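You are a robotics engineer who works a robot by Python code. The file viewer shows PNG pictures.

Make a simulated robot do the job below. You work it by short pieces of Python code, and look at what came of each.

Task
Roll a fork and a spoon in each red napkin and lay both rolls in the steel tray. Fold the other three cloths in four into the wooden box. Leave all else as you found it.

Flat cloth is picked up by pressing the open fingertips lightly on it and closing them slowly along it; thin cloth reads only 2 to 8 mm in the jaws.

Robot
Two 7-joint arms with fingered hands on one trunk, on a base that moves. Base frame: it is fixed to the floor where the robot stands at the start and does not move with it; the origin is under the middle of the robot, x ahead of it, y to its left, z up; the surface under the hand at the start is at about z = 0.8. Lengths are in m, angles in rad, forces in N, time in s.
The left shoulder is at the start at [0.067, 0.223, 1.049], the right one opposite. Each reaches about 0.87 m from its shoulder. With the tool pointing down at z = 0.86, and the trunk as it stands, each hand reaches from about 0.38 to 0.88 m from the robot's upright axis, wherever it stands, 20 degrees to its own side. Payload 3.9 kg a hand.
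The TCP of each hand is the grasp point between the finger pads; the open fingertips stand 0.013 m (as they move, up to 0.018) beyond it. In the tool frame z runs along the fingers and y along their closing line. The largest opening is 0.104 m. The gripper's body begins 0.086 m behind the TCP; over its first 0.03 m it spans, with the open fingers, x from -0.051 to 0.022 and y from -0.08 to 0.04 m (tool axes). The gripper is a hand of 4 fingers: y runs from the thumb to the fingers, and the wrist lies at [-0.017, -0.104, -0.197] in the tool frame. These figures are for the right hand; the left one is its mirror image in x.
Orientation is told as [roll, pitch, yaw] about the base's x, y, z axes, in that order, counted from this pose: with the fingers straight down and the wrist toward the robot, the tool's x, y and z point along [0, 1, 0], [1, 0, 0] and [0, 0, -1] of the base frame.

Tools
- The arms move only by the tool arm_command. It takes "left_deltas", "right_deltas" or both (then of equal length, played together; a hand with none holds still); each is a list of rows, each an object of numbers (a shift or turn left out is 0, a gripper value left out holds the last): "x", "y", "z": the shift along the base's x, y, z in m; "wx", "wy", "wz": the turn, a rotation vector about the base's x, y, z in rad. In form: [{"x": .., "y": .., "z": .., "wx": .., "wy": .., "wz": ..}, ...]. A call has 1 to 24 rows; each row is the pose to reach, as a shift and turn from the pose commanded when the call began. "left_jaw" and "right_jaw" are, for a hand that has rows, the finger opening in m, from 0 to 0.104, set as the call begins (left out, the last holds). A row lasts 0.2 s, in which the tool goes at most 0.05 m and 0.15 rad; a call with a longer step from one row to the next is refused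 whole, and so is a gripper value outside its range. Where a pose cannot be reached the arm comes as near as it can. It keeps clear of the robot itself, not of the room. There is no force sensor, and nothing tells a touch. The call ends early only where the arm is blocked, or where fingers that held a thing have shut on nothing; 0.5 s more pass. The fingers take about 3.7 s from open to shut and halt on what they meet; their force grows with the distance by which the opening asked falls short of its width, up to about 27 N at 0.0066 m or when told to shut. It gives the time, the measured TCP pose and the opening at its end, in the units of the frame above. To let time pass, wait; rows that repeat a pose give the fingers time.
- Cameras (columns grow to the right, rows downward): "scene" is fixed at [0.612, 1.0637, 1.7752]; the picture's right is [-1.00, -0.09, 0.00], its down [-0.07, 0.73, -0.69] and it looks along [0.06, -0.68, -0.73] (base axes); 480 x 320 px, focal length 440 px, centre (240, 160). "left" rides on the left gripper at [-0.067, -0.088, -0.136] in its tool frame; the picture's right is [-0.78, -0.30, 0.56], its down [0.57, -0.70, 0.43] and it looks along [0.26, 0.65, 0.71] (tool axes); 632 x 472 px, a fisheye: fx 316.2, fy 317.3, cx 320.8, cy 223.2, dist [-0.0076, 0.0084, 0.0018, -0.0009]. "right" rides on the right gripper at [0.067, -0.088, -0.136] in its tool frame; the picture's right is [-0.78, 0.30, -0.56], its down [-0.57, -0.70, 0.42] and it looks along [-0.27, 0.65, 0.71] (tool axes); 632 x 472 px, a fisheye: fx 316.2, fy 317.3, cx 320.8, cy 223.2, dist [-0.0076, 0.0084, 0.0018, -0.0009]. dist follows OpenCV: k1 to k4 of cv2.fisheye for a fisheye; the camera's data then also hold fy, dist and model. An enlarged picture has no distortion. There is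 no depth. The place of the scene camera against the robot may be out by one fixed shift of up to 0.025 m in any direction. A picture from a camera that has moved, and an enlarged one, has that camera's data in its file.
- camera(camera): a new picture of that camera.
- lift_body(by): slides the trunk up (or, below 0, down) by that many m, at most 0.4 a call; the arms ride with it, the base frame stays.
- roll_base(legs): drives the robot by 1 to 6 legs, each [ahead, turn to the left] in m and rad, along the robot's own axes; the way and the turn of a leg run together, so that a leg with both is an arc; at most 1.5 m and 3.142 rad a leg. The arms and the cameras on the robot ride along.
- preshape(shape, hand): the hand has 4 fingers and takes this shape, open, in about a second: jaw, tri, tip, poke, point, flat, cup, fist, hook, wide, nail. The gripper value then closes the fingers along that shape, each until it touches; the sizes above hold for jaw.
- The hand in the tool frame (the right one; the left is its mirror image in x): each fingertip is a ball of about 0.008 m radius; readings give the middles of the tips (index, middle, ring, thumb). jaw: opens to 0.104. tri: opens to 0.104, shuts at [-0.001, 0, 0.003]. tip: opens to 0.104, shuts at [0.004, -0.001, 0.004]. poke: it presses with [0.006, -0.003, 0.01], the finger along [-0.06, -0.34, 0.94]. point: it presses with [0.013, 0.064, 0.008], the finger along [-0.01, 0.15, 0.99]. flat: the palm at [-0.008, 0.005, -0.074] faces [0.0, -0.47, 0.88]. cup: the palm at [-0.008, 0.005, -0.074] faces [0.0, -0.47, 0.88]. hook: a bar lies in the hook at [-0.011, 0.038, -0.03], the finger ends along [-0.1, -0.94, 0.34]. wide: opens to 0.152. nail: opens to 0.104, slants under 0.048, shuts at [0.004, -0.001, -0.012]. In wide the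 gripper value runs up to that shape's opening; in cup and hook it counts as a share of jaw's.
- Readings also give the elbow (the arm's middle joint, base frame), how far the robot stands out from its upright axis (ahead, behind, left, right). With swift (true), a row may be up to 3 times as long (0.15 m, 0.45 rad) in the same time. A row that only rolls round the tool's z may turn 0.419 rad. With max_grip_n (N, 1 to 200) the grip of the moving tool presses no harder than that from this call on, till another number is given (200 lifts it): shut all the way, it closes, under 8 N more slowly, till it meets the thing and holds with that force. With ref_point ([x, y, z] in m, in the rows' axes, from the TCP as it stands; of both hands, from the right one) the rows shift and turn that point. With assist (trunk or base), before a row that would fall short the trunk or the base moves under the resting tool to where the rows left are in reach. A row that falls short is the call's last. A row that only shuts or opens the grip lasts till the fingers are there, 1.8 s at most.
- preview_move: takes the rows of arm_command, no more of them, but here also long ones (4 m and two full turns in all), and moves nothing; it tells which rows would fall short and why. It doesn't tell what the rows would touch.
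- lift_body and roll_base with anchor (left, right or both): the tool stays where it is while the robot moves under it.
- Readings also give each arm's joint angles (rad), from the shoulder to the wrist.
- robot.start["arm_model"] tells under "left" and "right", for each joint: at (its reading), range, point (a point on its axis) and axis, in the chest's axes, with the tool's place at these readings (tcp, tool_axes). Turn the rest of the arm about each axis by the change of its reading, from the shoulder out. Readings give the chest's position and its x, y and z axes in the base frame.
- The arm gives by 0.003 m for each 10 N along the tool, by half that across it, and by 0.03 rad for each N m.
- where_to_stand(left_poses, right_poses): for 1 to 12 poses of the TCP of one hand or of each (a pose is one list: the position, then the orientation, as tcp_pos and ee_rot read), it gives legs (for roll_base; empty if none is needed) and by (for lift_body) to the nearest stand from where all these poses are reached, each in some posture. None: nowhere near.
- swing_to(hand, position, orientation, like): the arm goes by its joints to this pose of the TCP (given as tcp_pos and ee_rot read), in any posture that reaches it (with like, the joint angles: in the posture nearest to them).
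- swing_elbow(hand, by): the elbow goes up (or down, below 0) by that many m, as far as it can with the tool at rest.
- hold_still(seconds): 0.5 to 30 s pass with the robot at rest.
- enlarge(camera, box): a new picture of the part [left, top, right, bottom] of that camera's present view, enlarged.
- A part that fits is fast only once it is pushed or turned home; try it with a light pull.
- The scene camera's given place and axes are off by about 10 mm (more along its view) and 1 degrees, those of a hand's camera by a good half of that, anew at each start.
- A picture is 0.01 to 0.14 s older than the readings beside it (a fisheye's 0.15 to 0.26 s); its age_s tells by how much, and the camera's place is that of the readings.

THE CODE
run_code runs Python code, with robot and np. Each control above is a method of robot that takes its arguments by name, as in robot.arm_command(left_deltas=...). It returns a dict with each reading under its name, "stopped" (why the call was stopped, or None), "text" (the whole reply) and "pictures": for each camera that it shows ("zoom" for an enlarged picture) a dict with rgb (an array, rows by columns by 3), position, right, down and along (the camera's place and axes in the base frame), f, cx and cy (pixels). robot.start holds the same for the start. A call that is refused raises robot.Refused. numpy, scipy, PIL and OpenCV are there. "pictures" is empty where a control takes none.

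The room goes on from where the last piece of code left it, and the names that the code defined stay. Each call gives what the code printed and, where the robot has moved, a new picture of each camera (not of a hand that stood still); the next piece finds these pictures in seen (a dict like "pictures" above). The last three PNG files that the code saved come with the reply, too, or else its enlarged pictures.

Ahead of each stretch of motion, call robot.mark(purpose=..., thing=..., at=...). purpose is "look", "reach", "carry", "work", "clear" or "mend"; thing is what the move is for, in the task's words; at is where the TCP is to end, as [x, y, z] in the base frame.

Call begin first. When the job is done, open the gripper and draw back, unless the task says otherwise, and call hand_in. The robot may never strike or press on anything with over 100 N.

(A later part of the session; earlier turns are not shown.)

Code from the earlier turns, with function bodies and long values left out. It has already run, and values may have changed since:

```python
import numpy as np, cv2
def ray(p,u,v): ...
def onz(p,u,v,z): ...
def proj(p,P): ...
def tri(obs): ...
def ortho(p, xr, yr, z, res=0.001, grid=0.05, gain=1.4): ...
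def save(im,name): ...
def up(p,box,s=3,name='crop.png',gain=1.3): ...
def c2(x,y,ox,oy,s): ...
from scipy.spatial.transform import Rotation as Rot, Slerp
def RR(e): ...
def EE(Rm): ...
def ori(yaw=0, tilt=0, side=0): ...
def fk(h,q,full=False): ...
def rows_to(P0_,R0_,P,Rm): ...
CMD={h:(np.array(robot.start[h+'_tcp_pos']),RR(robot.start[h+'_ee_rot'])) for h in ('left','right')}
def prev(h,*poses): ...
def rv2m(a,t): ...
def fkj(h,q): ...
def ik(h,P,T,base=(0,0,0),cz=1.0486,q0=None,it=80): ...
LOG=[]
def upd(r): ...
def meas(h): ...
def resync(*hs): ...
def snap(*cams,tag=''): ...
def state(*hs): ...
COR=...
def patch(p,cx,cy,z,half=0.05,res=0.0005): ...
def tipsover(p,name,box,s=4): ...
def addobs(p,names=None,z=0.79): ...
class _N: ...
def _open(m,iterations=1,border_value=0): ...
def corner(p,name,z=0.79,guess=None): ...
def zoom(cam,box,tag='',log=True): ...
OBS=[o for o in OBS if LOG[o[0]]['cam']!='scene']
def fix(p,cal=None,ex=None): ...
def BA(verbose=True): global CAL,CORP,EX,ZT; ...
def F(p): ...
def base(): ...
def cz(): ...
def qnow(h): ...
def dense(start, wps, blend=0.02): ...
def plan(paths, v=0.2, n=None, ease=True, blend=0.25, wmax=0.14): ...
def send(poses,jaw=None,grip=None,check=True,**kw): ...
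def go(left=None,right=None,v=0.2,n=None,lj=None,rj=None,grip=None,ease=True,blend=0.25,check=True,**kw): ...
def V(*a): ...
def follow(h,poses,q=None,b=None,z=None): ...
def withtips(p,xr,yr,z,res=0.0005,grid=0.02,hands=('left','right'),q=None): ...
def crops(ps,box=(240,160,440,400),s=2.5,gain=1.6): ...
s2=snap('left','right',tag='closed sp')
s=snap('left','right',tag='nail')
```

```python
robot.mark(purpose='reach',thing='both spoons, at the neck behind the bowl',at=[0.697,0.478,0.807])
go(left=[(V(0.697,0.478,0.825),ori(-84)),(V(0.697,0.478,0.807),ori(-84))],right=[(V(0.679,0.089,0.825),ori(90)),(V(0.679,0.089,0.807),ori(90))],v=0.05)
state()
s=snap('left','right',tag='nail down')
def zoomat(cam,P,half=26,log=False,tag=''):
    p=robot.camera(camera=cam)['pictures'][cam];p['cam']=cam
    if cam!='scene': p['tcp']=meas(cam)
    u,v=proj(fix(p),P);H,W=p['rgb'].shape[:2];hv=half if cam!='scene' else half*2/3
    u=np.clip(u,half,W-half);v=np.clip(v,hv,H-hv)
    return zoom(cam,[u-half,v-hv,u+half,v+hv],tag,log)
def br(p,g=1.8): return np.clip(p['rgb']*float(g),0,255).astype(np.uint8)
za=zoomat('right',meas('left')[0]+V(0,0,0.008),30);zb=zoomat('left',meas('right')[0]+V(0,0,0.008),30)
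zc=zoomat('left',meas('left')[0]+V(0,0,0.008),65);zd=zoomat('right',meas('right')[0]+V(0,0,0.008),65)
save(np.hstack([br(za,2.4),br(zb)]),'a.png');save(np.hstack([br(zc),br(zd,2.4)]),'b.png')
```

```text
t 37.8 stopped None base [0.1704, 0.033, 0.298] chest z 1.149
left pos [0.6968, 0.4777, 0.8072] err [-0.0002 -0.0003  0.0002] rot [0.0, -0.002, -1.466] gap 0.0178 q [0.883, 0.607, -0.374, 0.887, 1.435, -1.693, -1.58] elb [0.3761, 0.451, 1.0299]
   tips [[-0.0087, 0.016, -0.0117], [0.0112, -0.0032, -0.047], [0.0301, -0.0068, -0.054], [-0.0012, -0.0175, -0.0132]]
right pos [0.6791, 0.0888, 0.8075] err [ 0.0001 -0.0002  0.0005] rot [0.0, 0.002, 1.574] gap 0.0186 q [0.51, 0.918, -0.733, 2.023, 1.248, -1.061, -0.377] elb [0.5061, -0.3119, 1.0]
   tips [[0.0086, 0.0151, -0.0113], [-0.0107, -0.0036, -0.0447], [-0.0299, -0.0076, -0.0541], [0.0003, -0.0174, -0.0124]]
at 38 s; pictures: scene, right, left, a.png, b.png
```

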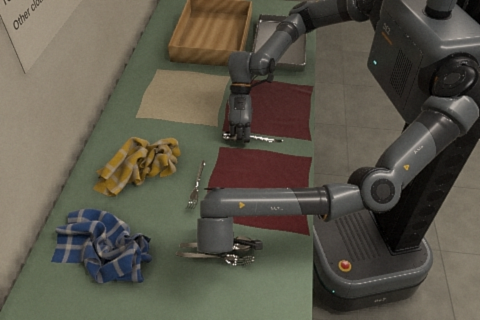

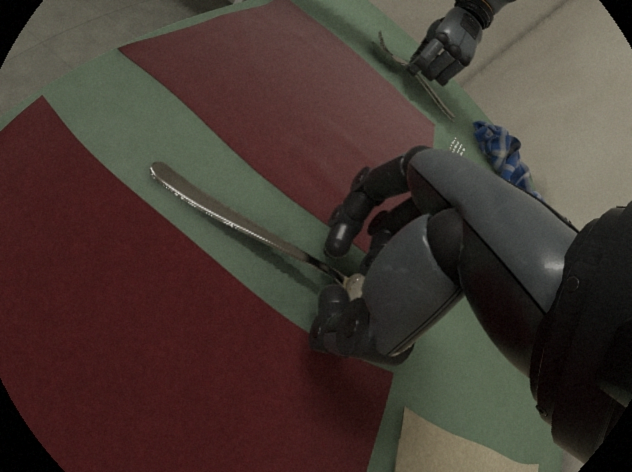

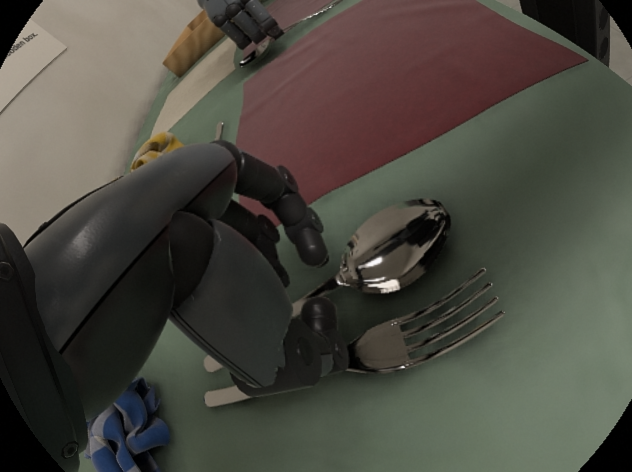

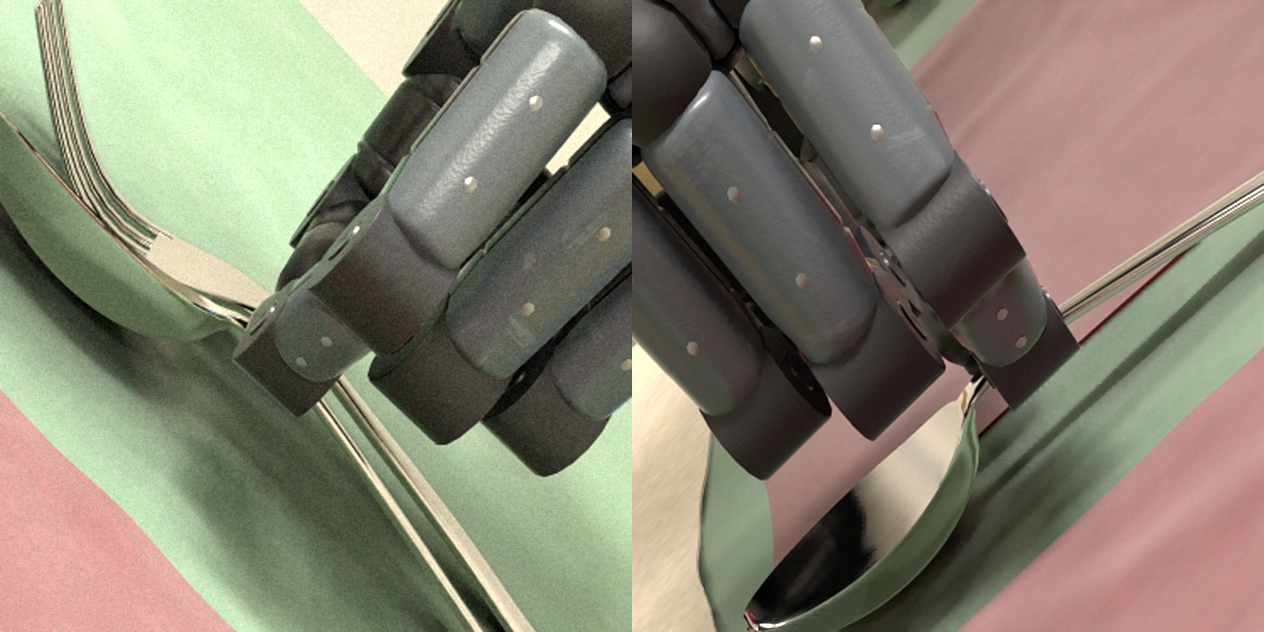

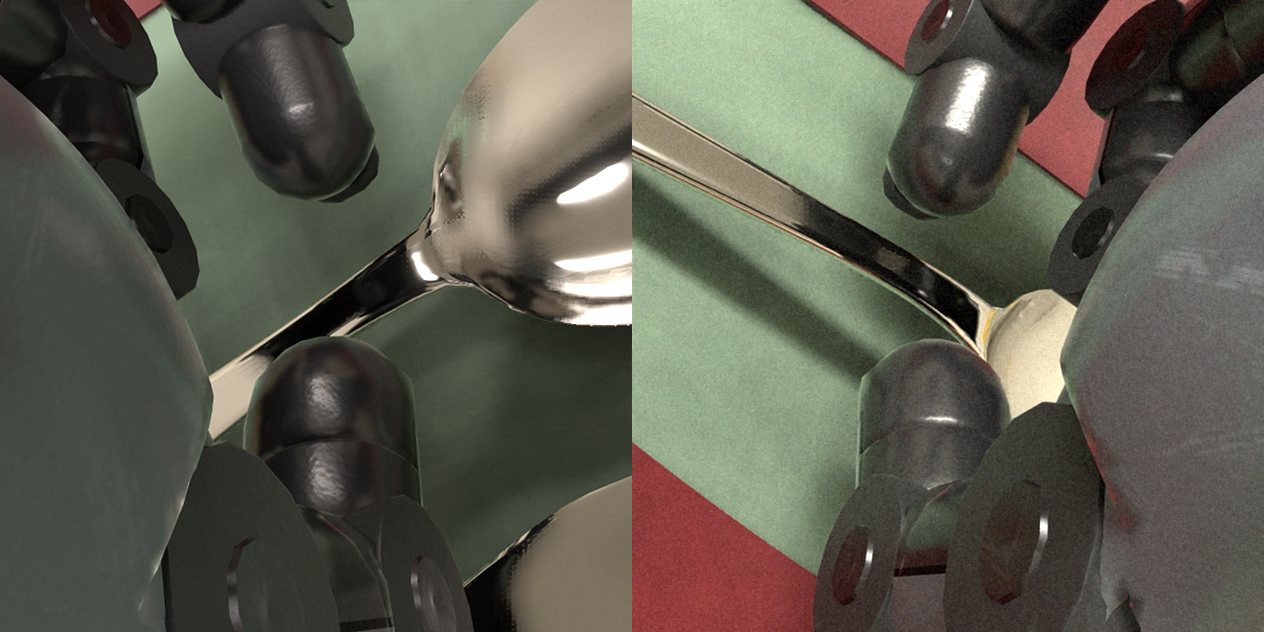

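```python
def last(cam,tag): return [p for p in LOG if p['cam']==cam and p['tag']==tag][-1]
rowsI=[]
for cam,xr,yr in (('left',(0.66,0.71),(0.465,0.495)),('right',(0.645,0.695),(0.075,0.105))):
    a,b=fix(last(cam,'nail')),fix(last(cam,'nail down'))
    row=[]
    for z in (0.808,0.812,0.816,0.820,0.824):
        ia=ortho(a,xr,yr,z,res=0.000125,grid=0,gain=1.8);ib=ortho(b,xr,yr,z,res=0.000125,grid=0,gain=1.8)
        ga=ia.astype(float)[...,1]-ia[...,0];gb=ib.astype(float)[...,1]-ib[...,0]
        im=np.stack([np.clip(128+ga*5,0,255),np.clip(128+gb*5,0,255),np.clip(128+gb*5,0,255)],-1).astype(np.uint8)
        im=np.ascontiguousarray(im);cv2.putText(im,str(z),(5,20),0,0.6,(255,255,0),2);row.append(im[:400,:240])
    rowsI.append(np.hstack(row))
save(np.vstack(rowsI),'a.png')
```

```text
at 38 s; pictures: a.png
```

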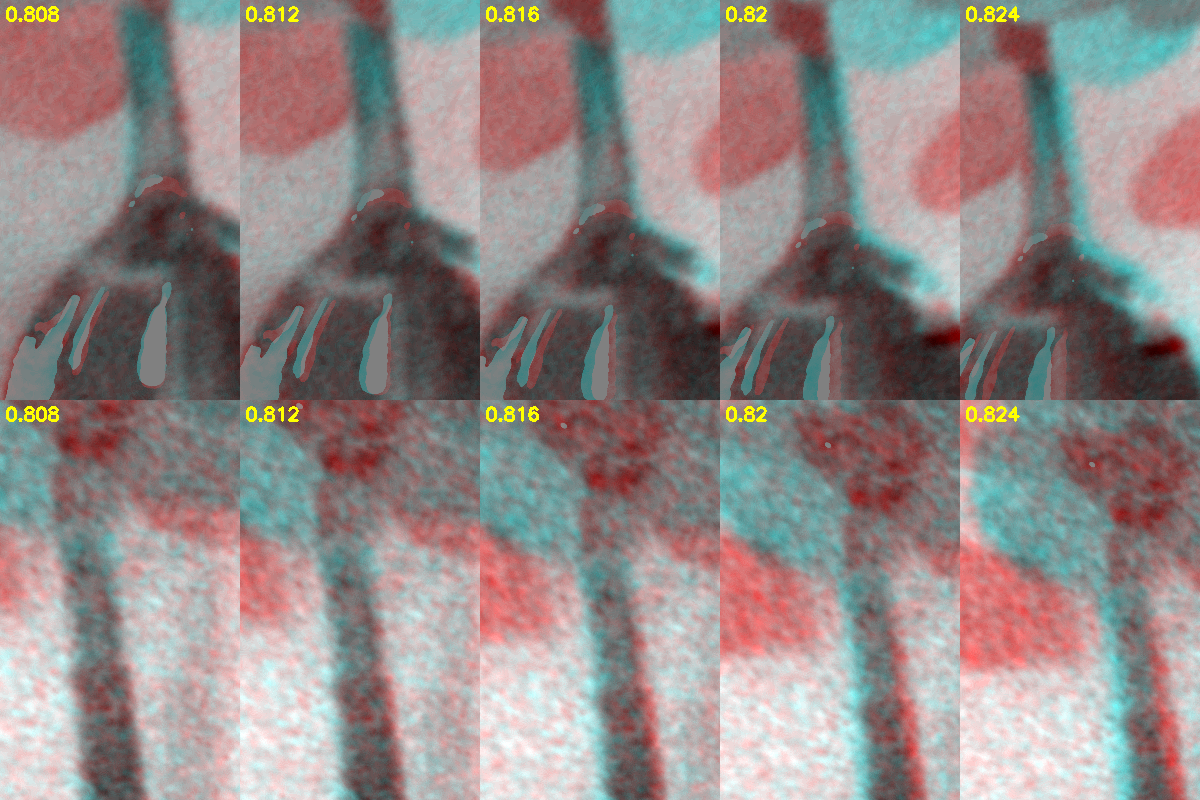

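```python
go(left=(V(0.698,0.478,0.8053),ori(-84)),right=(V(0.678,0.0895,0.8053),ori(90)),n=1)
go(left=CMD['left'],right=CMD['right'],n=1,lj=0,rj=0,grip=6)
state()
zc=zoomat('left',meas('left')[0]+V(0,0,0.008),65);zd=zoomat('right',meas('right')[0]+V(0,0,0.008),65)
save(np.hstack([br(zc),br(zd,2.4)]),'a.png')
```

```text
t 39.9 stopped None base [0.1704, 0.033, 0.298] chest z 1.1489
left pos [0.6972, 0.4779, 0.8056] err [-0.0008 -0.0001  0.0003] rot [0.002, -0.002, -1.466] gap 0.0012 q [0.887, 0.604, -0.375, 0.878, 1.431, -1.689, -1.585] elb [0.377, 0.4509, 1.0308]
   tips [[-0.008, 0.0047, -0.0127], [0.0115, -0.0033, -0.0502], [0.03, -0.0074, -0.0574], [-0.0001, -0.0112, -0.0124]]
right pos [0.6779, 0.0887, 0.8065] err [-0.0001 -0.0008  0.0012] rot [0.0, 0.002, 1.574] gap 0.0018 q [0.506, 0.918, -0.735, 2.025, 1.244, -1.059, -0.377] elb [0.5061, -0.3121, 0.9999]
   tips [[0.0085, 0.0054, -0.0133], [-0.0109, -0.0032, -0.0516], [-0.0304, -0.0073, -0.0588], [0.0006, -0.0113, -0.0145]]
at 40 s; pictures: scene, right, left, a.png
```

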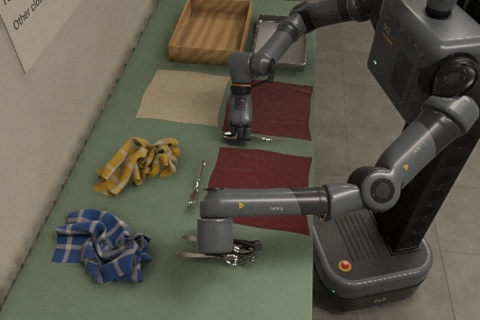

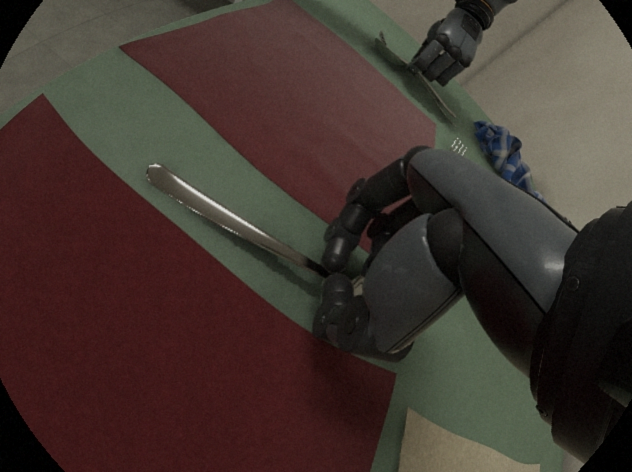

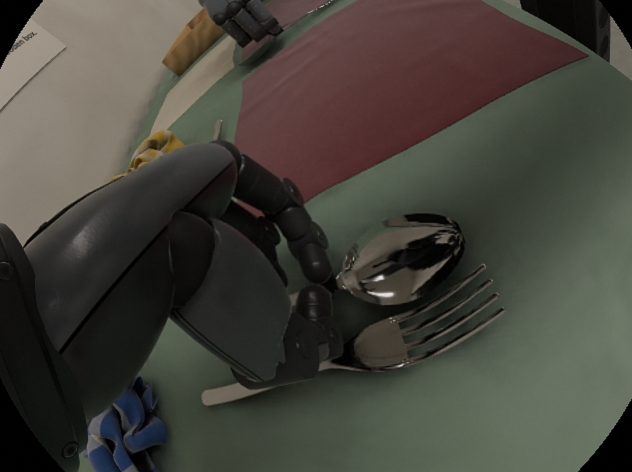

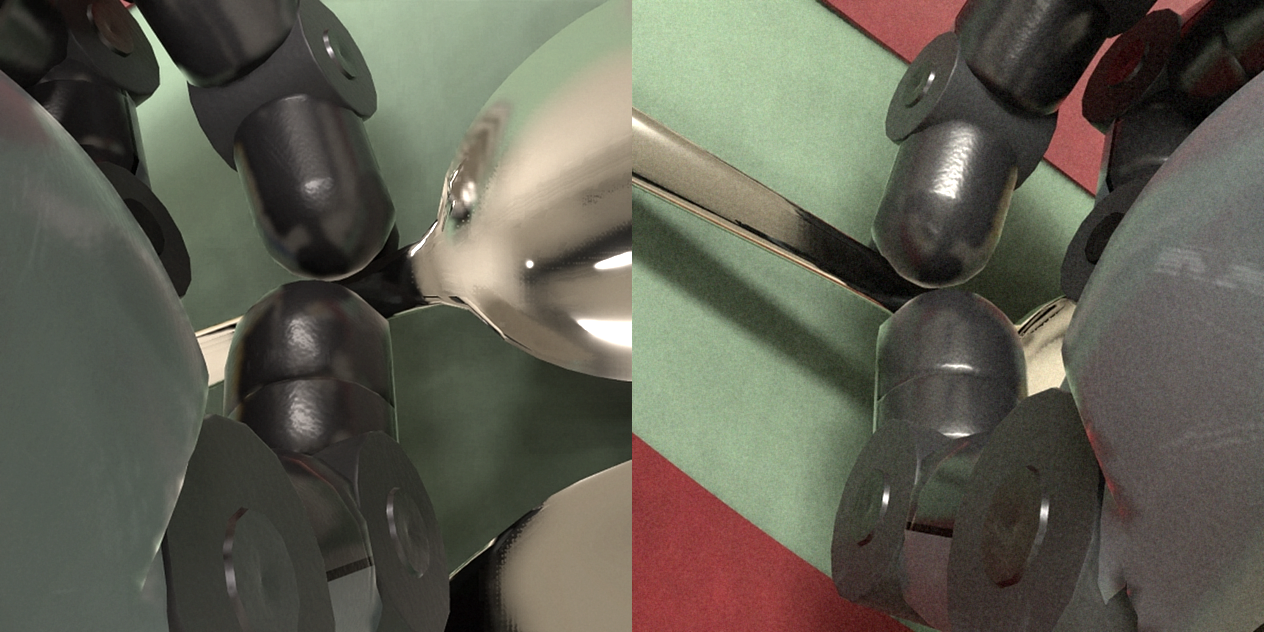

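```python
robot.mark(purpose='carry',thing='spoons onto the red napkins',at=[0.665,0.26,0.81])
go(left=(CMD['left'][0]+V(0,0,0.032),CMD['left'][1]),right=(CMD['right'][0]+V(0,0,0.032),CMD['right'][1]),v=0.04)
state()
s=snap('left','right',tag='lift sp2')
za=zoomat('right',meas('left')[0]+V(0,0,0.008),70);zb=zoomat('left',meas('right')[0]+V(0,0,0.008),70)
save(np.hstack([br(za,2.4),br(zb)]),'a.png')
```

```text
t 41.6 stopped None base [0.1704, 0.033, 0.298] chest z 1.1487
left pos [0.6976, 0.4779, 0.8378] err [-0.0004 -0.0001  0.0005] rot [0.002, -0.002, -1.466] gap 0.0 q [0.888, 0.635, -0.347, 0.96, 1.449, -1.74, -1.518] elb [0.373, 0.458, 1.035]
   tips [[-0.0078, 0.0036, -0.0124], [0.0122, -0.0012, -0.0545], [0.0298, -0.0051, -0.0629], [0.0002, -0.0097, -0.0128]]
right pos [0.6786, 0.0887, 0.8373] err [ 0.0006 -0.0008  0.    ] rot [0.0, 0.003, 1.574] gap 0.0 q [0.536, 0.944, -0.695, 2.07, 1.285, -1.107, -0.339] elb [0.5109, -0.315, 1.01]
   tips [[0.0082, 0.0049, -0.0122], [-0.0113, -0.0028, -0.0551], [-0.0301, -0.0049, -0.0614], [-0.0006, -0.01, -0.0129]]
at 42 s; pictures: scene, right, left, a.png
```

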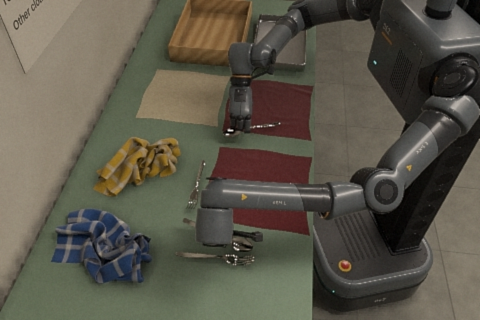

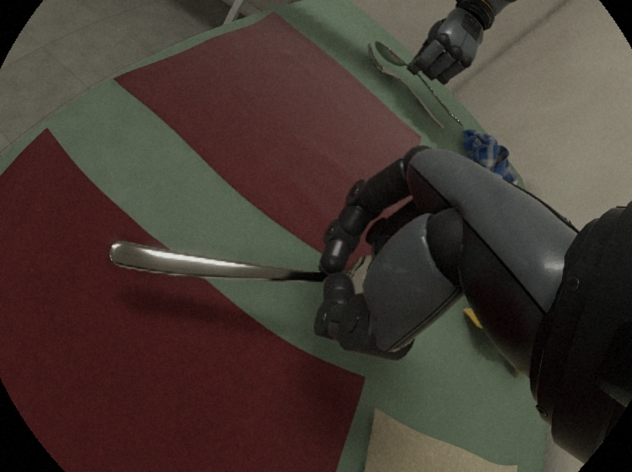

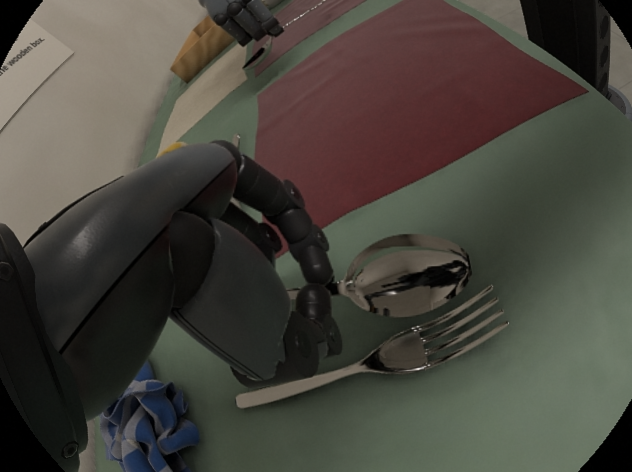

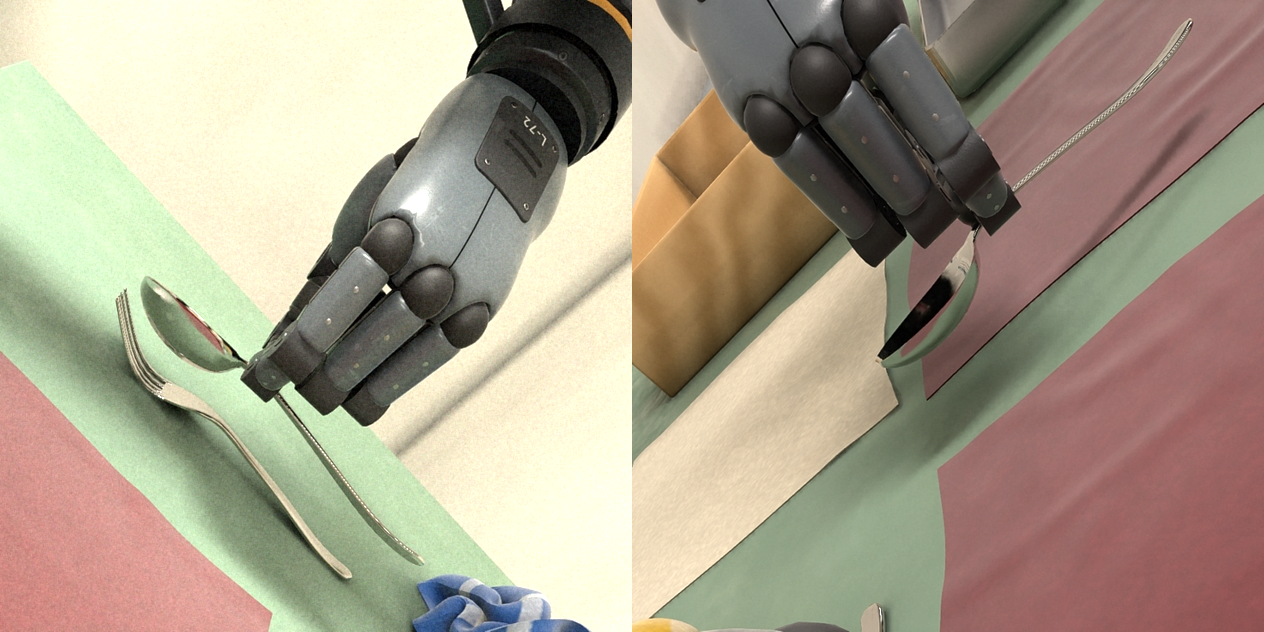

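```python
sc=snap('scene',tag='held')['scene']
he=tri([(fix(s['right']),111,254),(fix(zb),558,20)]);bt=tri([(fix(zb),248,359),(fix(sc),222,131)])
print('R handle',he,'R bowl',bt,meas('right')[0])
bl=tri([(fix(s['left']),471,265),(fix(za),145,277)]);hl=tri([(fix(za),422,562),(fix(sc),183,220)])
print('L bowl',bl,'L handle',hl,meas('left')[0])
for a,b in ((he,bt),(hl,bl)):
    d=b[0]-a[0];print(np.degrees(np.arctan2(d[1],d[0])),np.linalg.norm(d),d[2])
for n in 'AB':
    print(n,[CORP[n+'_'+k][:2] for k in ('fl','fr','nl','nr')])
```

```text
R handle (array([0.5715, 0.036 , 0.8288]), [0.0029, 0.0029]) R bowl (array([0.7442, 0.0981, 0.8347]), [0.0023, 0.0023]) [0.6786 0.0887 0.8373]
L bowl (array([0.6267, 0.4997, 0.8343]), [0.0002, 0.0002]) L handle (array([0.8057, 0.4445, 0.8482]), [0.0001, 0.0001]) [0.6976 0.4779 0.8378]
19.793018706330038 0.18363090114839734 0.0058947587119331235
162.83927702895096 0.18787786434557574 -0.013951031685503712
A [array([0.7656, 0.4095]), array([0.7513, 0.129 ]), array([0.4829, 0.4289]), array([0.468 , 0.1479])]
B [array([0.7522, 0.0598]), array([ 0.7376, -0.221 ]), array([0.4687, 0.079 ]), array([ 0.4541, -0.2009])]
at 42 s; pictures: none, as the robot has not moved
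```

```python
def place_pose(h,a,b,center,ang,z):
    P,T=meas(h);d=b-a;rot=np.radians(ang)-np.arctan2(d[1],d[0]);M=rv2m((0,0,1),rot)
    c=(a+b)/2;Pn=np.r_[center,0]+M@(P-c);Pn[2]=z
    return Pn,M@CMD[h][1]
pr=place_pose('right',he[0],bt[0],(0.669,-0.085),-93,0.8085)
pl=place_pose('left',hl[0],bl[0],(0.681,0.265),-93,0.811)
print(pr[0],np.degrees(EE(pr[1])),pl[0],np.degrees(EE(pl[1])))
def mid(h,p,f,z):
    P=CMD[h][0]*(1-f)+p[0]*f;P[2]=z
    return P,Slerp([0,1],Rot.from_matrix([CMD[h][1],p[1]]))(f).as_matrix()
def lift(p,dz,d=(0,0)): return (p[0]+V(d[0],d[1],dz),p[1])
robot.mark(purpose='carry',thing='spoons onto the red napkins',at=pl[0].tolist())
go(left=[mid('left',pl,0.2,0.855),lift(pl,0.025),pl],right=[mid('right',pr,0.2,0.85),lift(pr,0.025),pr],v=[0.1,0.1,0.04])
state()
s=snap('left','right',tag='set sp')
```

```text
[ 0.6809 -0.1125  0.8085] [  0.      0.    -22.793] [0.6799 0.2456 0.811 ] [ 0.      0.     20.1607]
t 45.7 stopped None base [0.1704, 0.033, 0.298] chest z 1.1477
left pos [0.6796, 0.2455, 0.8114] err [-0.0003 -0.0001  0.0004] rot [0.0, 0.0, 0.351] gap 0.0 q [0.339, 0.276, -0.702, 1.881, -0.061, -1.518, 0.881] elb [0.2761, 0.353, 0.889]
   tips [[-0.0079, 0.0039, -0.012], [0.0122, -0.0012, -0.0545], [0.0298, -0.0051, -0.0629], [0.0, -0.0098, -0.0144]]
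right pos [0.681, -0.1132, 0.809] err [ 0.0001 -0.0007  0.0005] rot [0.0, 0.0, -0.396] gap 0.0 q [-0.079, 0.864, -0.492, 2.316, 0.049, -1.637, 1.45] elb [0.3699, -0.3609, 0.949]
   tips [[0.0082, 0.0049, -0.0122], [-0.0113, -0.0028, -0.0551], [-0.0301, -0.0049, -0.0614], [-0.0001, -0.0096, -0.0138]]
at 46 s; pictures: scene, right, left
```

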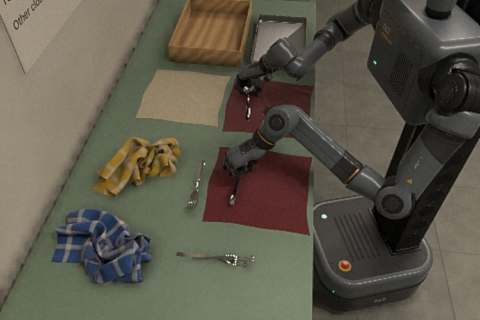

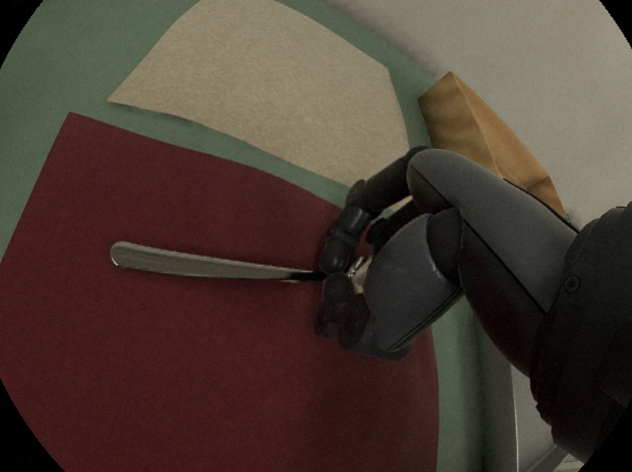

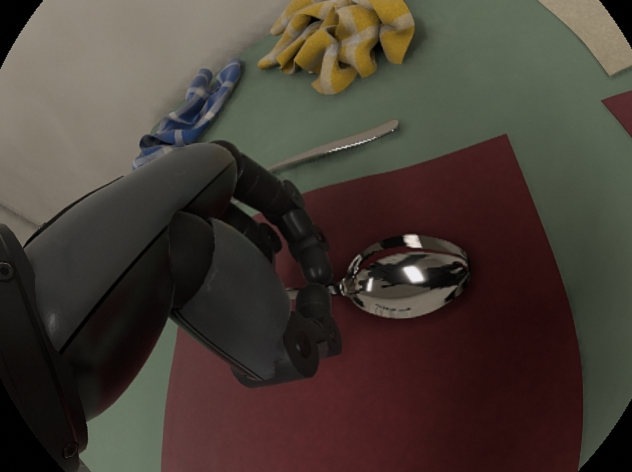

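```python
robot.mark(purpose='clear',thing='spoons',at=[0.68,-0.11,0.85])
go(left=CMD['left'],right=CMD['right'],n=1,lj=0.018,rj=0.018)
robot.mark(purpose='reach',thing='fork beyond the left napkin',at=[0.797,0.287,0.80])
go(left=[lift(pl,0.035),(V(0.70,0.45,0.885),ori(20)),(V(0.715,0.53,0.88),ori(25))],
   right=[lift(pr,0.035),(V(0.76,0.17,0.875),ori(-8)),(V(0.796,0.286,0.84),ori(-2))],v=[0.08,0.2,0.15])
state()
s=snap('left','right','scene',tag='pre f1')
save(withtips(s['right'],(0.74,0.86),(0.16,0.42),0.808,q=fix(s['right'])),'a.png')
```

```text
t 50.9 stopped None base [0.1704, 0.033, 0.298] chest z 1.1486
left pos [0.7146, 0.5302, 0.8807] err [-0.0004  0.0002  0.0007] rot [0.002, 0.002, 0.436] gap 0.0192 q [0.49, 0.553, -0.18, 1.63, 0.375, -1.403, 0.457] elb [0.2939, 0.4421, 0.947]
   tips [[-0.0084, 0.0166, -0.0122], [0.0114, -0.0042, -0.0448], [0.0298, -0.0066, -0.0551], [0.0, -0.0175, -0.0126]]
right pos [0.7962, 0.2857, 0.8399] err [ 0.0002 -0.0003 -0.0001] rot [0.002, -0.002, -0.035] gap 0.0188 q [1.011, 0.086, -0.953, 1.11, 0.237, -1.477, 1.384] elb [0.5401, -0.0409, 1.0061]
   tips [[0.0087, 0.0161, -0.0125], [-0.0112, -0.0038, -0.0454], [-0.0303, -0.0071, -0.0546], [0.0012, -0.0183, -0.0131]]
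at 51 s; pictures: scene, right, left, a.png
```

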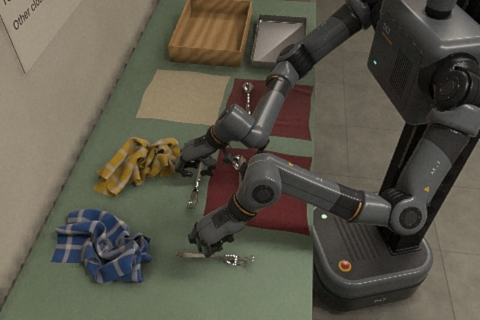

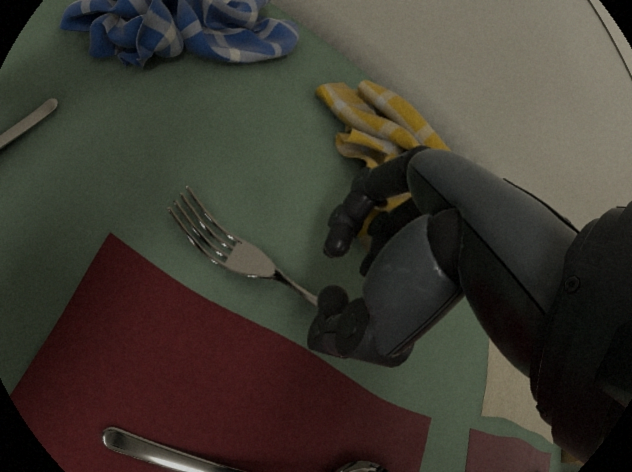

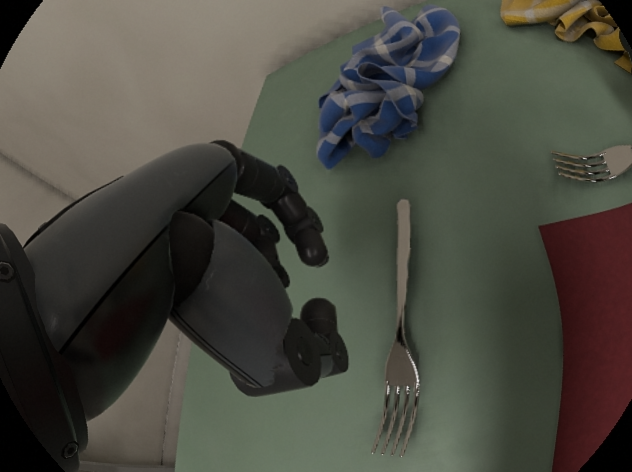

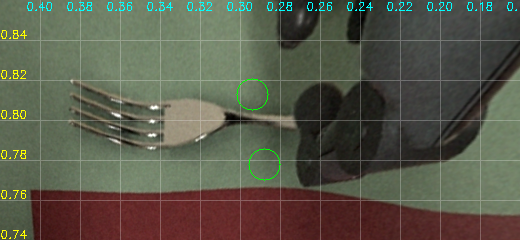

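```python
zA=zoomat('right',V(0.80,0.30,0.808),55)
go(right=(V(0.80,0.284,0.806),ori(-4)),v=0.06)
state('right')
zB=zoomat('right',V(0.80,0.30,0.808),55)
def zscan(a,b,xr,yr,zs,res=0.000125):
    row=[]
    for z in zs:
        ia=ortho(a,xr,yr,z,res=res,grid=0,gain=1.8);ib=ortho(b,xr,yr,z,res=res,grid=0,gain=1.8)
        ga=ia.astype(float)[...,1]-ia[...,0];gb=ib.astype(float)[...,1]-ib[...,0]
        ga=cv2.GaussianBlur(ga,(0,0),1);gb=cv2.GaussianBlur(gb,(0,0),1)
        im=np.ascontiguousarray(np.stack([np.clip(100+ga*6,0,255),np.clip(100+gb*6,0,255),np.clip(100+gb*6,0,255)],-1).astype(np.uint8))
        cv2.putText(im,str(z),(5,20),0,0.6,(255,255,0),2);row.append(im)
    return row
save(np.vstack(zscan(fix(zA),fix(zB),(0.788,0.812),(0.265,0.33),(0.803,0.806,0.809,0.812,0.815))),'a.png')
save(np.hstack([br(zA,2.4),br(zB,2.4)]),'b.png')
```

```text
t 52.1 stopped None base [0.1704, 0.033, 0.298] chest z 1.1486
right pos [0.7996, 0.284, 0.8054] err [-0.0004  0.     -0.0006] rot [-0.003, 0.001, -0.071] gap 0.0188 q [0.993, 0.047, -0.981, 1.007, 0.215, -1.415, 1.429] elb [0.5319, -0.0329, 0.9999]
   tips [[0.0087, 0.0161, -0.0125], [-0.0112, -0.0038, -0.0454], [-0.0303, -0.0071, -0.0546], [0.0012, -0.0183, -0.0131]]
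at 52 s; pictures: scene, right, a.png, b.png
```

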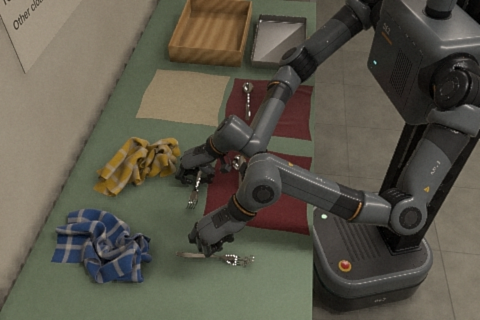

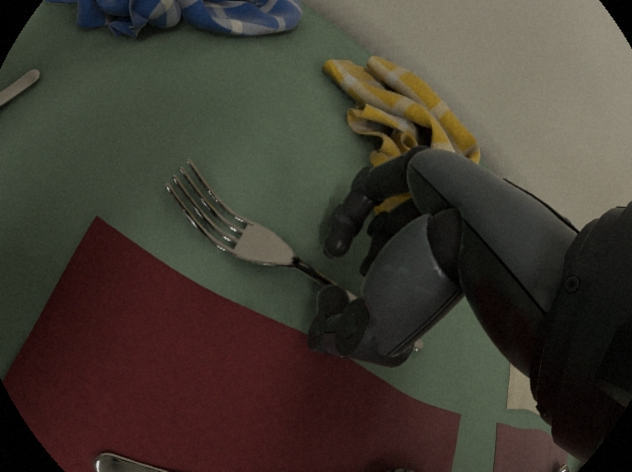

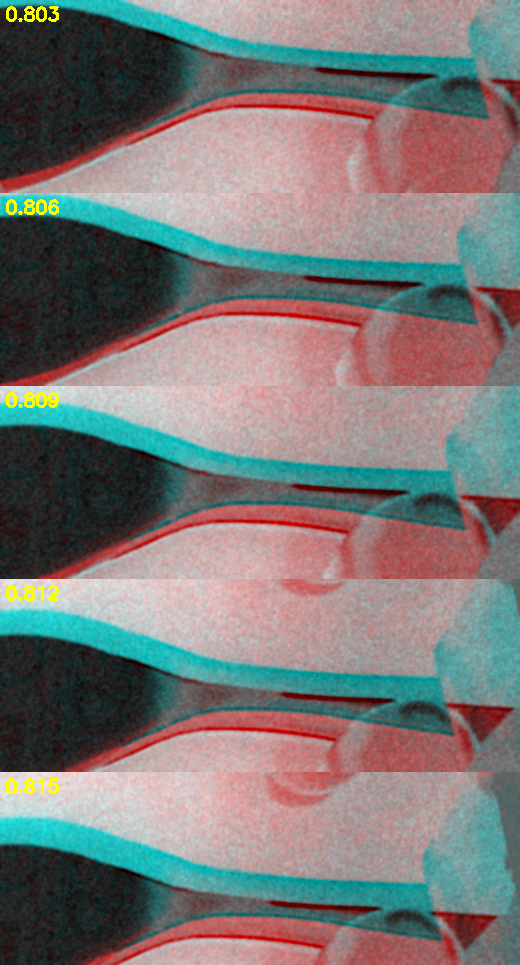

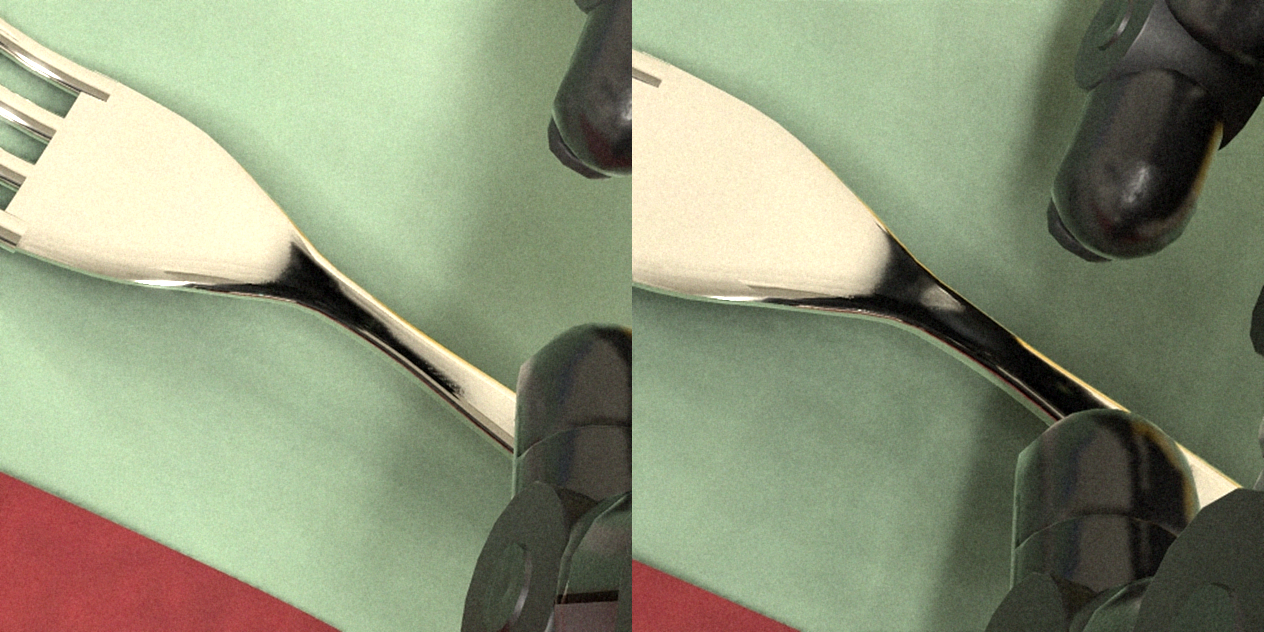

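```python
def addobs2(p,names=None):
    q=fix(p);s=''
    for n in names or COR:
        c=corner(q,n,ZT,CORP[n][:2])
        if not isinstance(c,str) and np.linalg.norm(c[1]-CORP[n])<0.012: OBS.append((p['id'],n,c[0])); s+=' %s%s'%(n,np.round((c[1]-CORP[n])[:2]*1000,1))
    print(p['id'],p['cam'],p['tag'],s)
s2=snap('right',tag='down f1')
for cam,tag in (('right','nail'),('right','nail down'),('left','nail'),('left','nail down'),('right','set sp'),('left','set sp'),('right','pre f1'),('left','pre f1'),('right','down f1')):
    addobs2(last(cam,tag))
BA()
```

```text
30 right nail  A_nr[-2.3  2.2] A_nl[-1.5  2.7] B_fl[-0.4  2.1] B_nl[-1.   1.9]
32 right nail down  A_fl[-3.7 -1.3] B_nl[-0.1  1.4]
29 left nail  A_fr[-2.4 -0.4] A_nl[-0.3 -1.4]
31 left nail down  A_nl[ 0.8 -0.6]
37 right set sp  B_fl[-0.4 -0.2] C_nl[ 1.  -0.5] C_fr[ 2.5 -0.4]
36 left set sp  A_fr[-2.5  0.7]
39 right pre f1  A_fl[ 2.8 -1.7] A_fr[ 4.2 -1.6] B_fl[3.7 0.9] C_nl[ 3.6 -2.1]
38 left pre f1  A_fl[-1.5  0.3]
41 right down f1  A_fl[ 1.4 -1.3] A_fr[2.1 2.4] B_fl[1.4 5.6] C_nl[1.2 2.2]
z 0.7975936523178003 +- 0.00112239624245719 rms 0.4720536583537225
left [ 0.0067  0.0085  0.0042 -0.007  -0.0088  0.0084]
right [ 0.0017 -0.005  -0.0046  0.0032  0.0099  0.0032]
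scene [ 0.0055  0.0058 -0.0163  0.0059  0.0083 -0.008 ]
{'A_fl': [0.7651, 0.4091], 'A_fr': [0.7512, 0.1287], 'A_nl': [0.4828, 0.4286], 'A_nr': [0.4676, 0.1479], 'B_fl': [0.7515, 0.0599], 'B_fr': [0.737, -0.2212], 'B_nl': [0.4684, 0.0792], 'B_nr': [0.4537, -0.2009], 'C_fl': [1.0371, 0.0226], 'C_fr': [1.0246, -0.2451], 'C_nl': [0.7683, 0.0402], 'C_nr': [0.7517, -0.2295]}
0 left [-0.001  -0.0016  0.0003 -0.0005 -0.0015 -0.0025]
1 right [-0.0009  0.002  -0.0001  0.001   0.0005  0.0011]
3 left [-0.0006 -0.0011  0.0003 -0.0007 -0.0014 -0.0013]
4 right [-0.0011  0.0015  0.0006  0.0012  0.0009  0.0015]
5 left [ 0.0015 -0.0007 -0.0003 -0.0002 -0.0004 -0.0008]
6 right [-0.0001  0.0015 -0.0014  0.0013  0.0004  0.0012]
14 right [ 0.001  -0.0009 -0.0004 -0.0001 -0.0007 -0.0005]
15 left [ 0.0006  0.0009 -0.0004  0.002  -0.0004  0.0047]
16 right [ 0.0008 -0.0008 -0.0011  0.0011 -0.0009 -0.0019]
29 left [ 0.0009  0.0015  0.0006  0.0002 -0.0003  0.0014]
30 right [ 0.0005 -0.0008 -0.001  -0.0001 -0.0001 -0.0006]
31 left [-0.0004  0.0003  0.0001  0.0001  0.0001 -0.0002]
32 right [ 0.0008 -0.0014  0.0007 -0.     -0.0003 -0.0013]
36 left [ 0.0012 -0.0004  0.0011 -0.0002 -0.0007 -0.    ]
37 right [-0.0002 -0.0002 -0.0004  0.0003  0.0006 -0.001 ]
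38 left [ 0.0007 -0.0003  0.0004 -0.0002 -0.0004 -0.    ]
39 right [-0.0026  0.0008 -0.0002  0.0005  0.001  -0.0013]
41 right [-0.0017 -0.      0.0012 -0.0008  0.0006  0.0006]
tip res [ 1.1514  0.7085  0.5506  0.3885 -2.1938 -0.6637  0.274  -0.3083 -1.2343  0.2416  1.8481 -1.3536]
at 52 s; pictures: none, as the robot has not moved
```

```python
go(right=(V(0.7998,0.284,0.8003),ori(-4)),n=1)
go(right=CMD['right'],n=1,rj=0,grip=6)
state('right')
zB=zoomat('right',V(0.80,0.29,0.808),55)
robot.mark(purpose='carry',thing='fork onto the right napkin',at=[0.66,-0.06,0.815])
go(right=lift(CMD['right'],0.035),v=0.04)
state('right')
s=snap('right','left','scene',tag='lift f1')
save(br(zB,2.4),'a.png')
```

```text
t 54.2 stopped None base [0.1704, 0.033, 0.298] chest z 1.1487
right pos [0.7999, 0.2839, 0.801] err [ 0.0001 -0.0001  0.0007] rot [-0.002, 0.002, -0.073] gap 0.0012 q [0.99, 0.044, -0.984, 0.997, 0.211, -1.403, 1.435] elb [0.5299, -0.033, 0.999]
   tips [[0.0077, 0.0046, -0.0116], [-0.0111, -0.0023, -0.0507], [-0.0297, -0.0069, -0.0586], [0.0011, -0.0124, -0.014]]
t 55.9 stopped None base [0.1704, 0.033, 0.298] chest z 1.1486
right pos [0.7998, 0.2835, 0.8349] err [ 0.     -0.0005 -0.0004] rot [-0.004, 0.002, -0.072] gap 0.0 q [1.011, 0.065, -0.941, 1.068, 0.22, -1.482, 1.401] elb [0.537, -0.0349, 1.005]
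   tips [[0.0077, 0.0046, -0.0116], [-0.012, -0.0021, -0.054], [-0.03, -0.0047, -0.0623], [0.0, -0.011, -0.0131]]
at 56 s; pictures: scene, right, a.png
```

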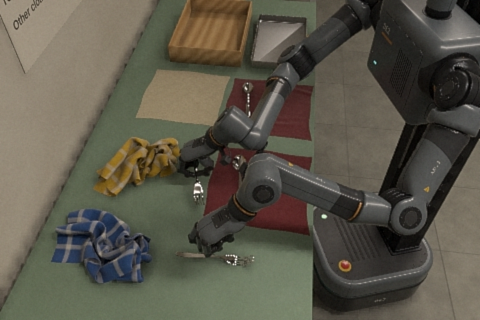

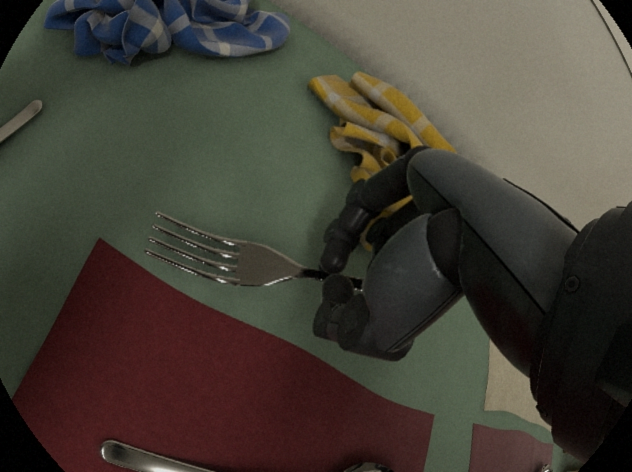

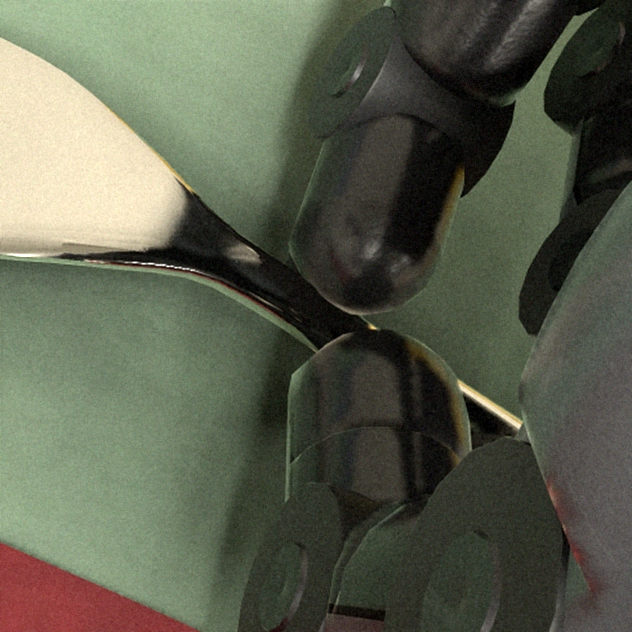

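```python
print(onz(fix(s['right']),151,233,0.85),onz(fix(s['right']),151,233,0.845),onz(fix(s['right']),303,273,0.844))
zb=zoom('scene',[205,68,330,150],'B spoon')
za=zoom('scene',[195,135,330,240],'A spoon')
save(np.hstack([ortho(fix(za),(0.45,0.80),(0.11,0.45),0.807,res=0.0006,grid=0.02),ortho(fix(zb),(0.45,0.80),(-0.24,0.10),0.807,res=0.0006,grid=0.02)]),'a.png')
save(ortho(fix(s['right']),(0.62,0.85),(0.1,0.45),0.805,res=0.0006,grid=0.02),'b.png')
```

```text
[0.7657 0.3764 0.85  ] [0.7679 0.3771 0.845 ] [0.7911 0.3032 0.844 ]
at 56 s; pictures: a.png, b.png
```

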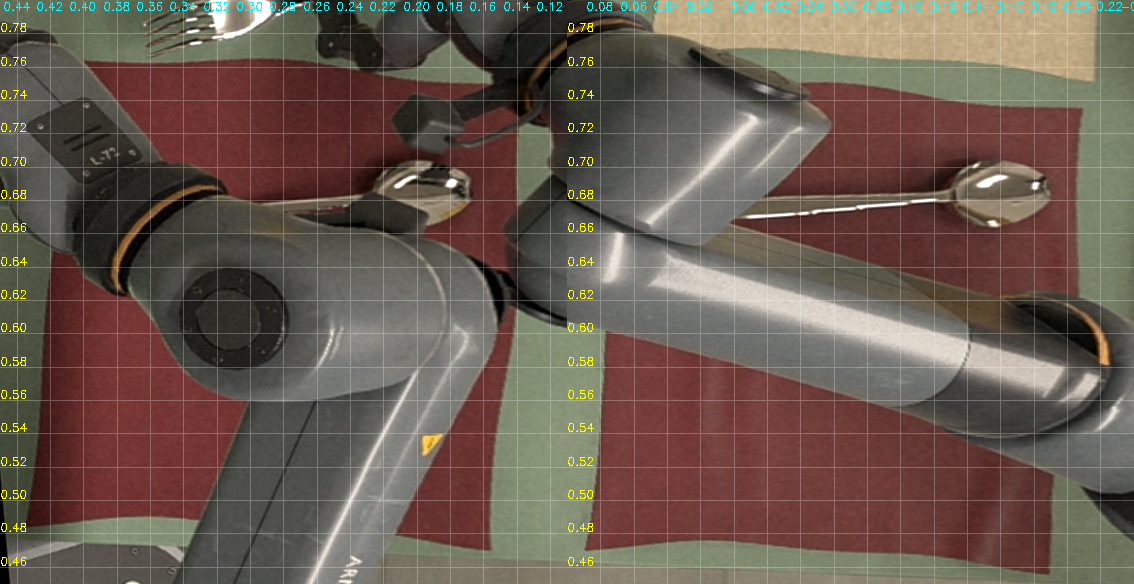

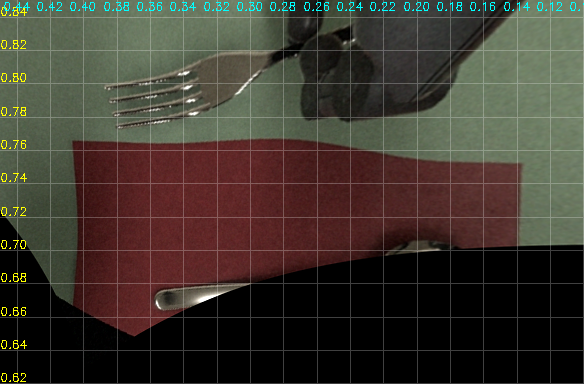

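```python
pl_=fix(last('left','pre f1'))
print('fork2 tip',onz(pl_,388,455,0.815),'neck',onz(pl_,401,336,0.808),onz(pl_,402,300,0.809),'end',onz(pl_,403,201,0.801))
pin=V(0.7968,0.2875,0.844)
pr=place_pose('right',pin-0.095*V(np.cos(np.radians(108.4)),np.sin(np.radians(108.4)),0),pin+0.095*V(np.cos(np.radians(108.4)),np.sin(np.radians(108.4)),0),(0.686,-0.062),87,0.814)
print(pr[0],np.degrees(EE(pr[1])))
PL=plan({'left':[(V(0.715,0.53,0.88),ori(30)),(V(0.713,0.522,0.86),ori(70)),(V(0.713,0.517,0.84),ori(88))],'right':[mid('right',pr,0.35,0.865),lift(pr,0.03),lift(pr,0.022)]},v=[0.1,0.15,0.1])
print(robot.preview_move(**{h+'_deltas':[rows_to(*CMD[h],*p) for p in PL[h]] for h in PL})['text'])
follow('left',[(V(0.713,0.517,0.80),ori(88)),(V(0.69,0.29,0.81),ori(20))]);
```

```text
fork2 tip [0.6214 0.5194 0.815 ] neck [0.7019 0.515  0.808 ] [0.727  0.5134 0.809 ] end [0.8119 0.5104 0.801 ]
[ 0.6873 -0.0668  0.814 ] [  0.    0.  -25.4]
every row is in reach
left fingertips at the last pose, as now bent (base frame): [[0.722, 0.532, 0.852], [0.702, 0.513, 0.886], [0.683, 0.511, 0.894], [0.712, 0.499, 0.853]]
right fingertips at the last pose, as now bent (base frame): [[0.695, -0.062, 0.848], [0.681, -0.076, 0.89], [0.67, -0.092, 0.899], [0.677, -0.062, 0.849]]
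left [0.713 0.517 0.8  ] e0.000 m0.37 [ 0.62  0.12 -0.11  1.16 -0.43 -1.64  1.39] elb [0.36 0.34 0.93]
left [0.69 0.29 0.81] e0.000 m0.55 [ 0.33  0.3  -0.6   1.85 -0.01 -1.46  0.78] elb [0.27 0.36 0.89]
at 56 s; pictures: scene
```

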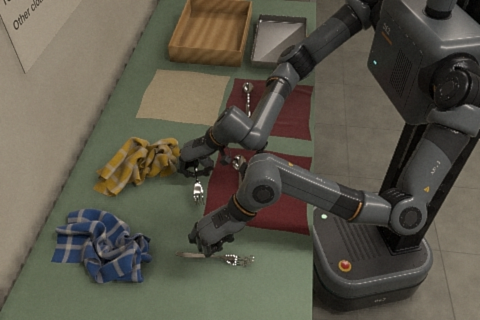

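```python
send(PL)
state()
s=snap('right','left','scene',tag='over B')
addobs2(s['right']);addobs2(s['left'])
save(np.hstack([withtips(s['right'],(0.62,0.80),(-0.15,0.08),0.805,q=fix(s['right'])),withtips(s['right'],(0.62,0.80),(-0.15,0.08),0.843,q=fix(s['right']))]),'a.png')
save(withtips(s['left'],(0.60,0.83),(0.44,0.58),0.809,q=fix(s['left'])),'b.png')
```

```text
t 60.0 stopped None base [0.1704, 0.033, 0.298] chest z 1.1489
left pos [0.7119, 0.5173, 0.8401] err [-0.0011  0.0003  0.0001] rot [-0.002, 0.0, 1.537] gap 0.0192 q [0.649, 0.283, -0.274, 1.274, -0.208, -1.78, 1.457] elb [0.3592, 0.375, 0.946]
   tips [[-0.0084, 0.0166, -0.0122], [0.0114, -0.0042, -0.0448], [0.0298, -0.0066, -0.0551], [0.0, -0.0175, -0.0126]]
right pos [0.6871, -0.0675, 0.8363] err [-0.0002 -0.0007  0.0003] rot [-0.004, 0.003, -0.443] gap 0.0 q [0.157, 0.855, -0.637, 2.302, 0.122, -1.82, 1.581] elb [0.4259, -0.336, 0.9531]
   tips [[0.0077, 0.0046, -0.0116], [-0.012, -0.0021, -0.054], [-0.03, -0.0047, -0.0623], [0.0, -0.011, -0.0131]]
47 right over B  B_fl[1.6 0.3] C_nl[ 2.  -0.6] C_fl[6.1 0.9] C_fr[ 4.7 -2.4]
48 left over B
at 60 s; pictures: scene, right, left, a.png, b.png
```

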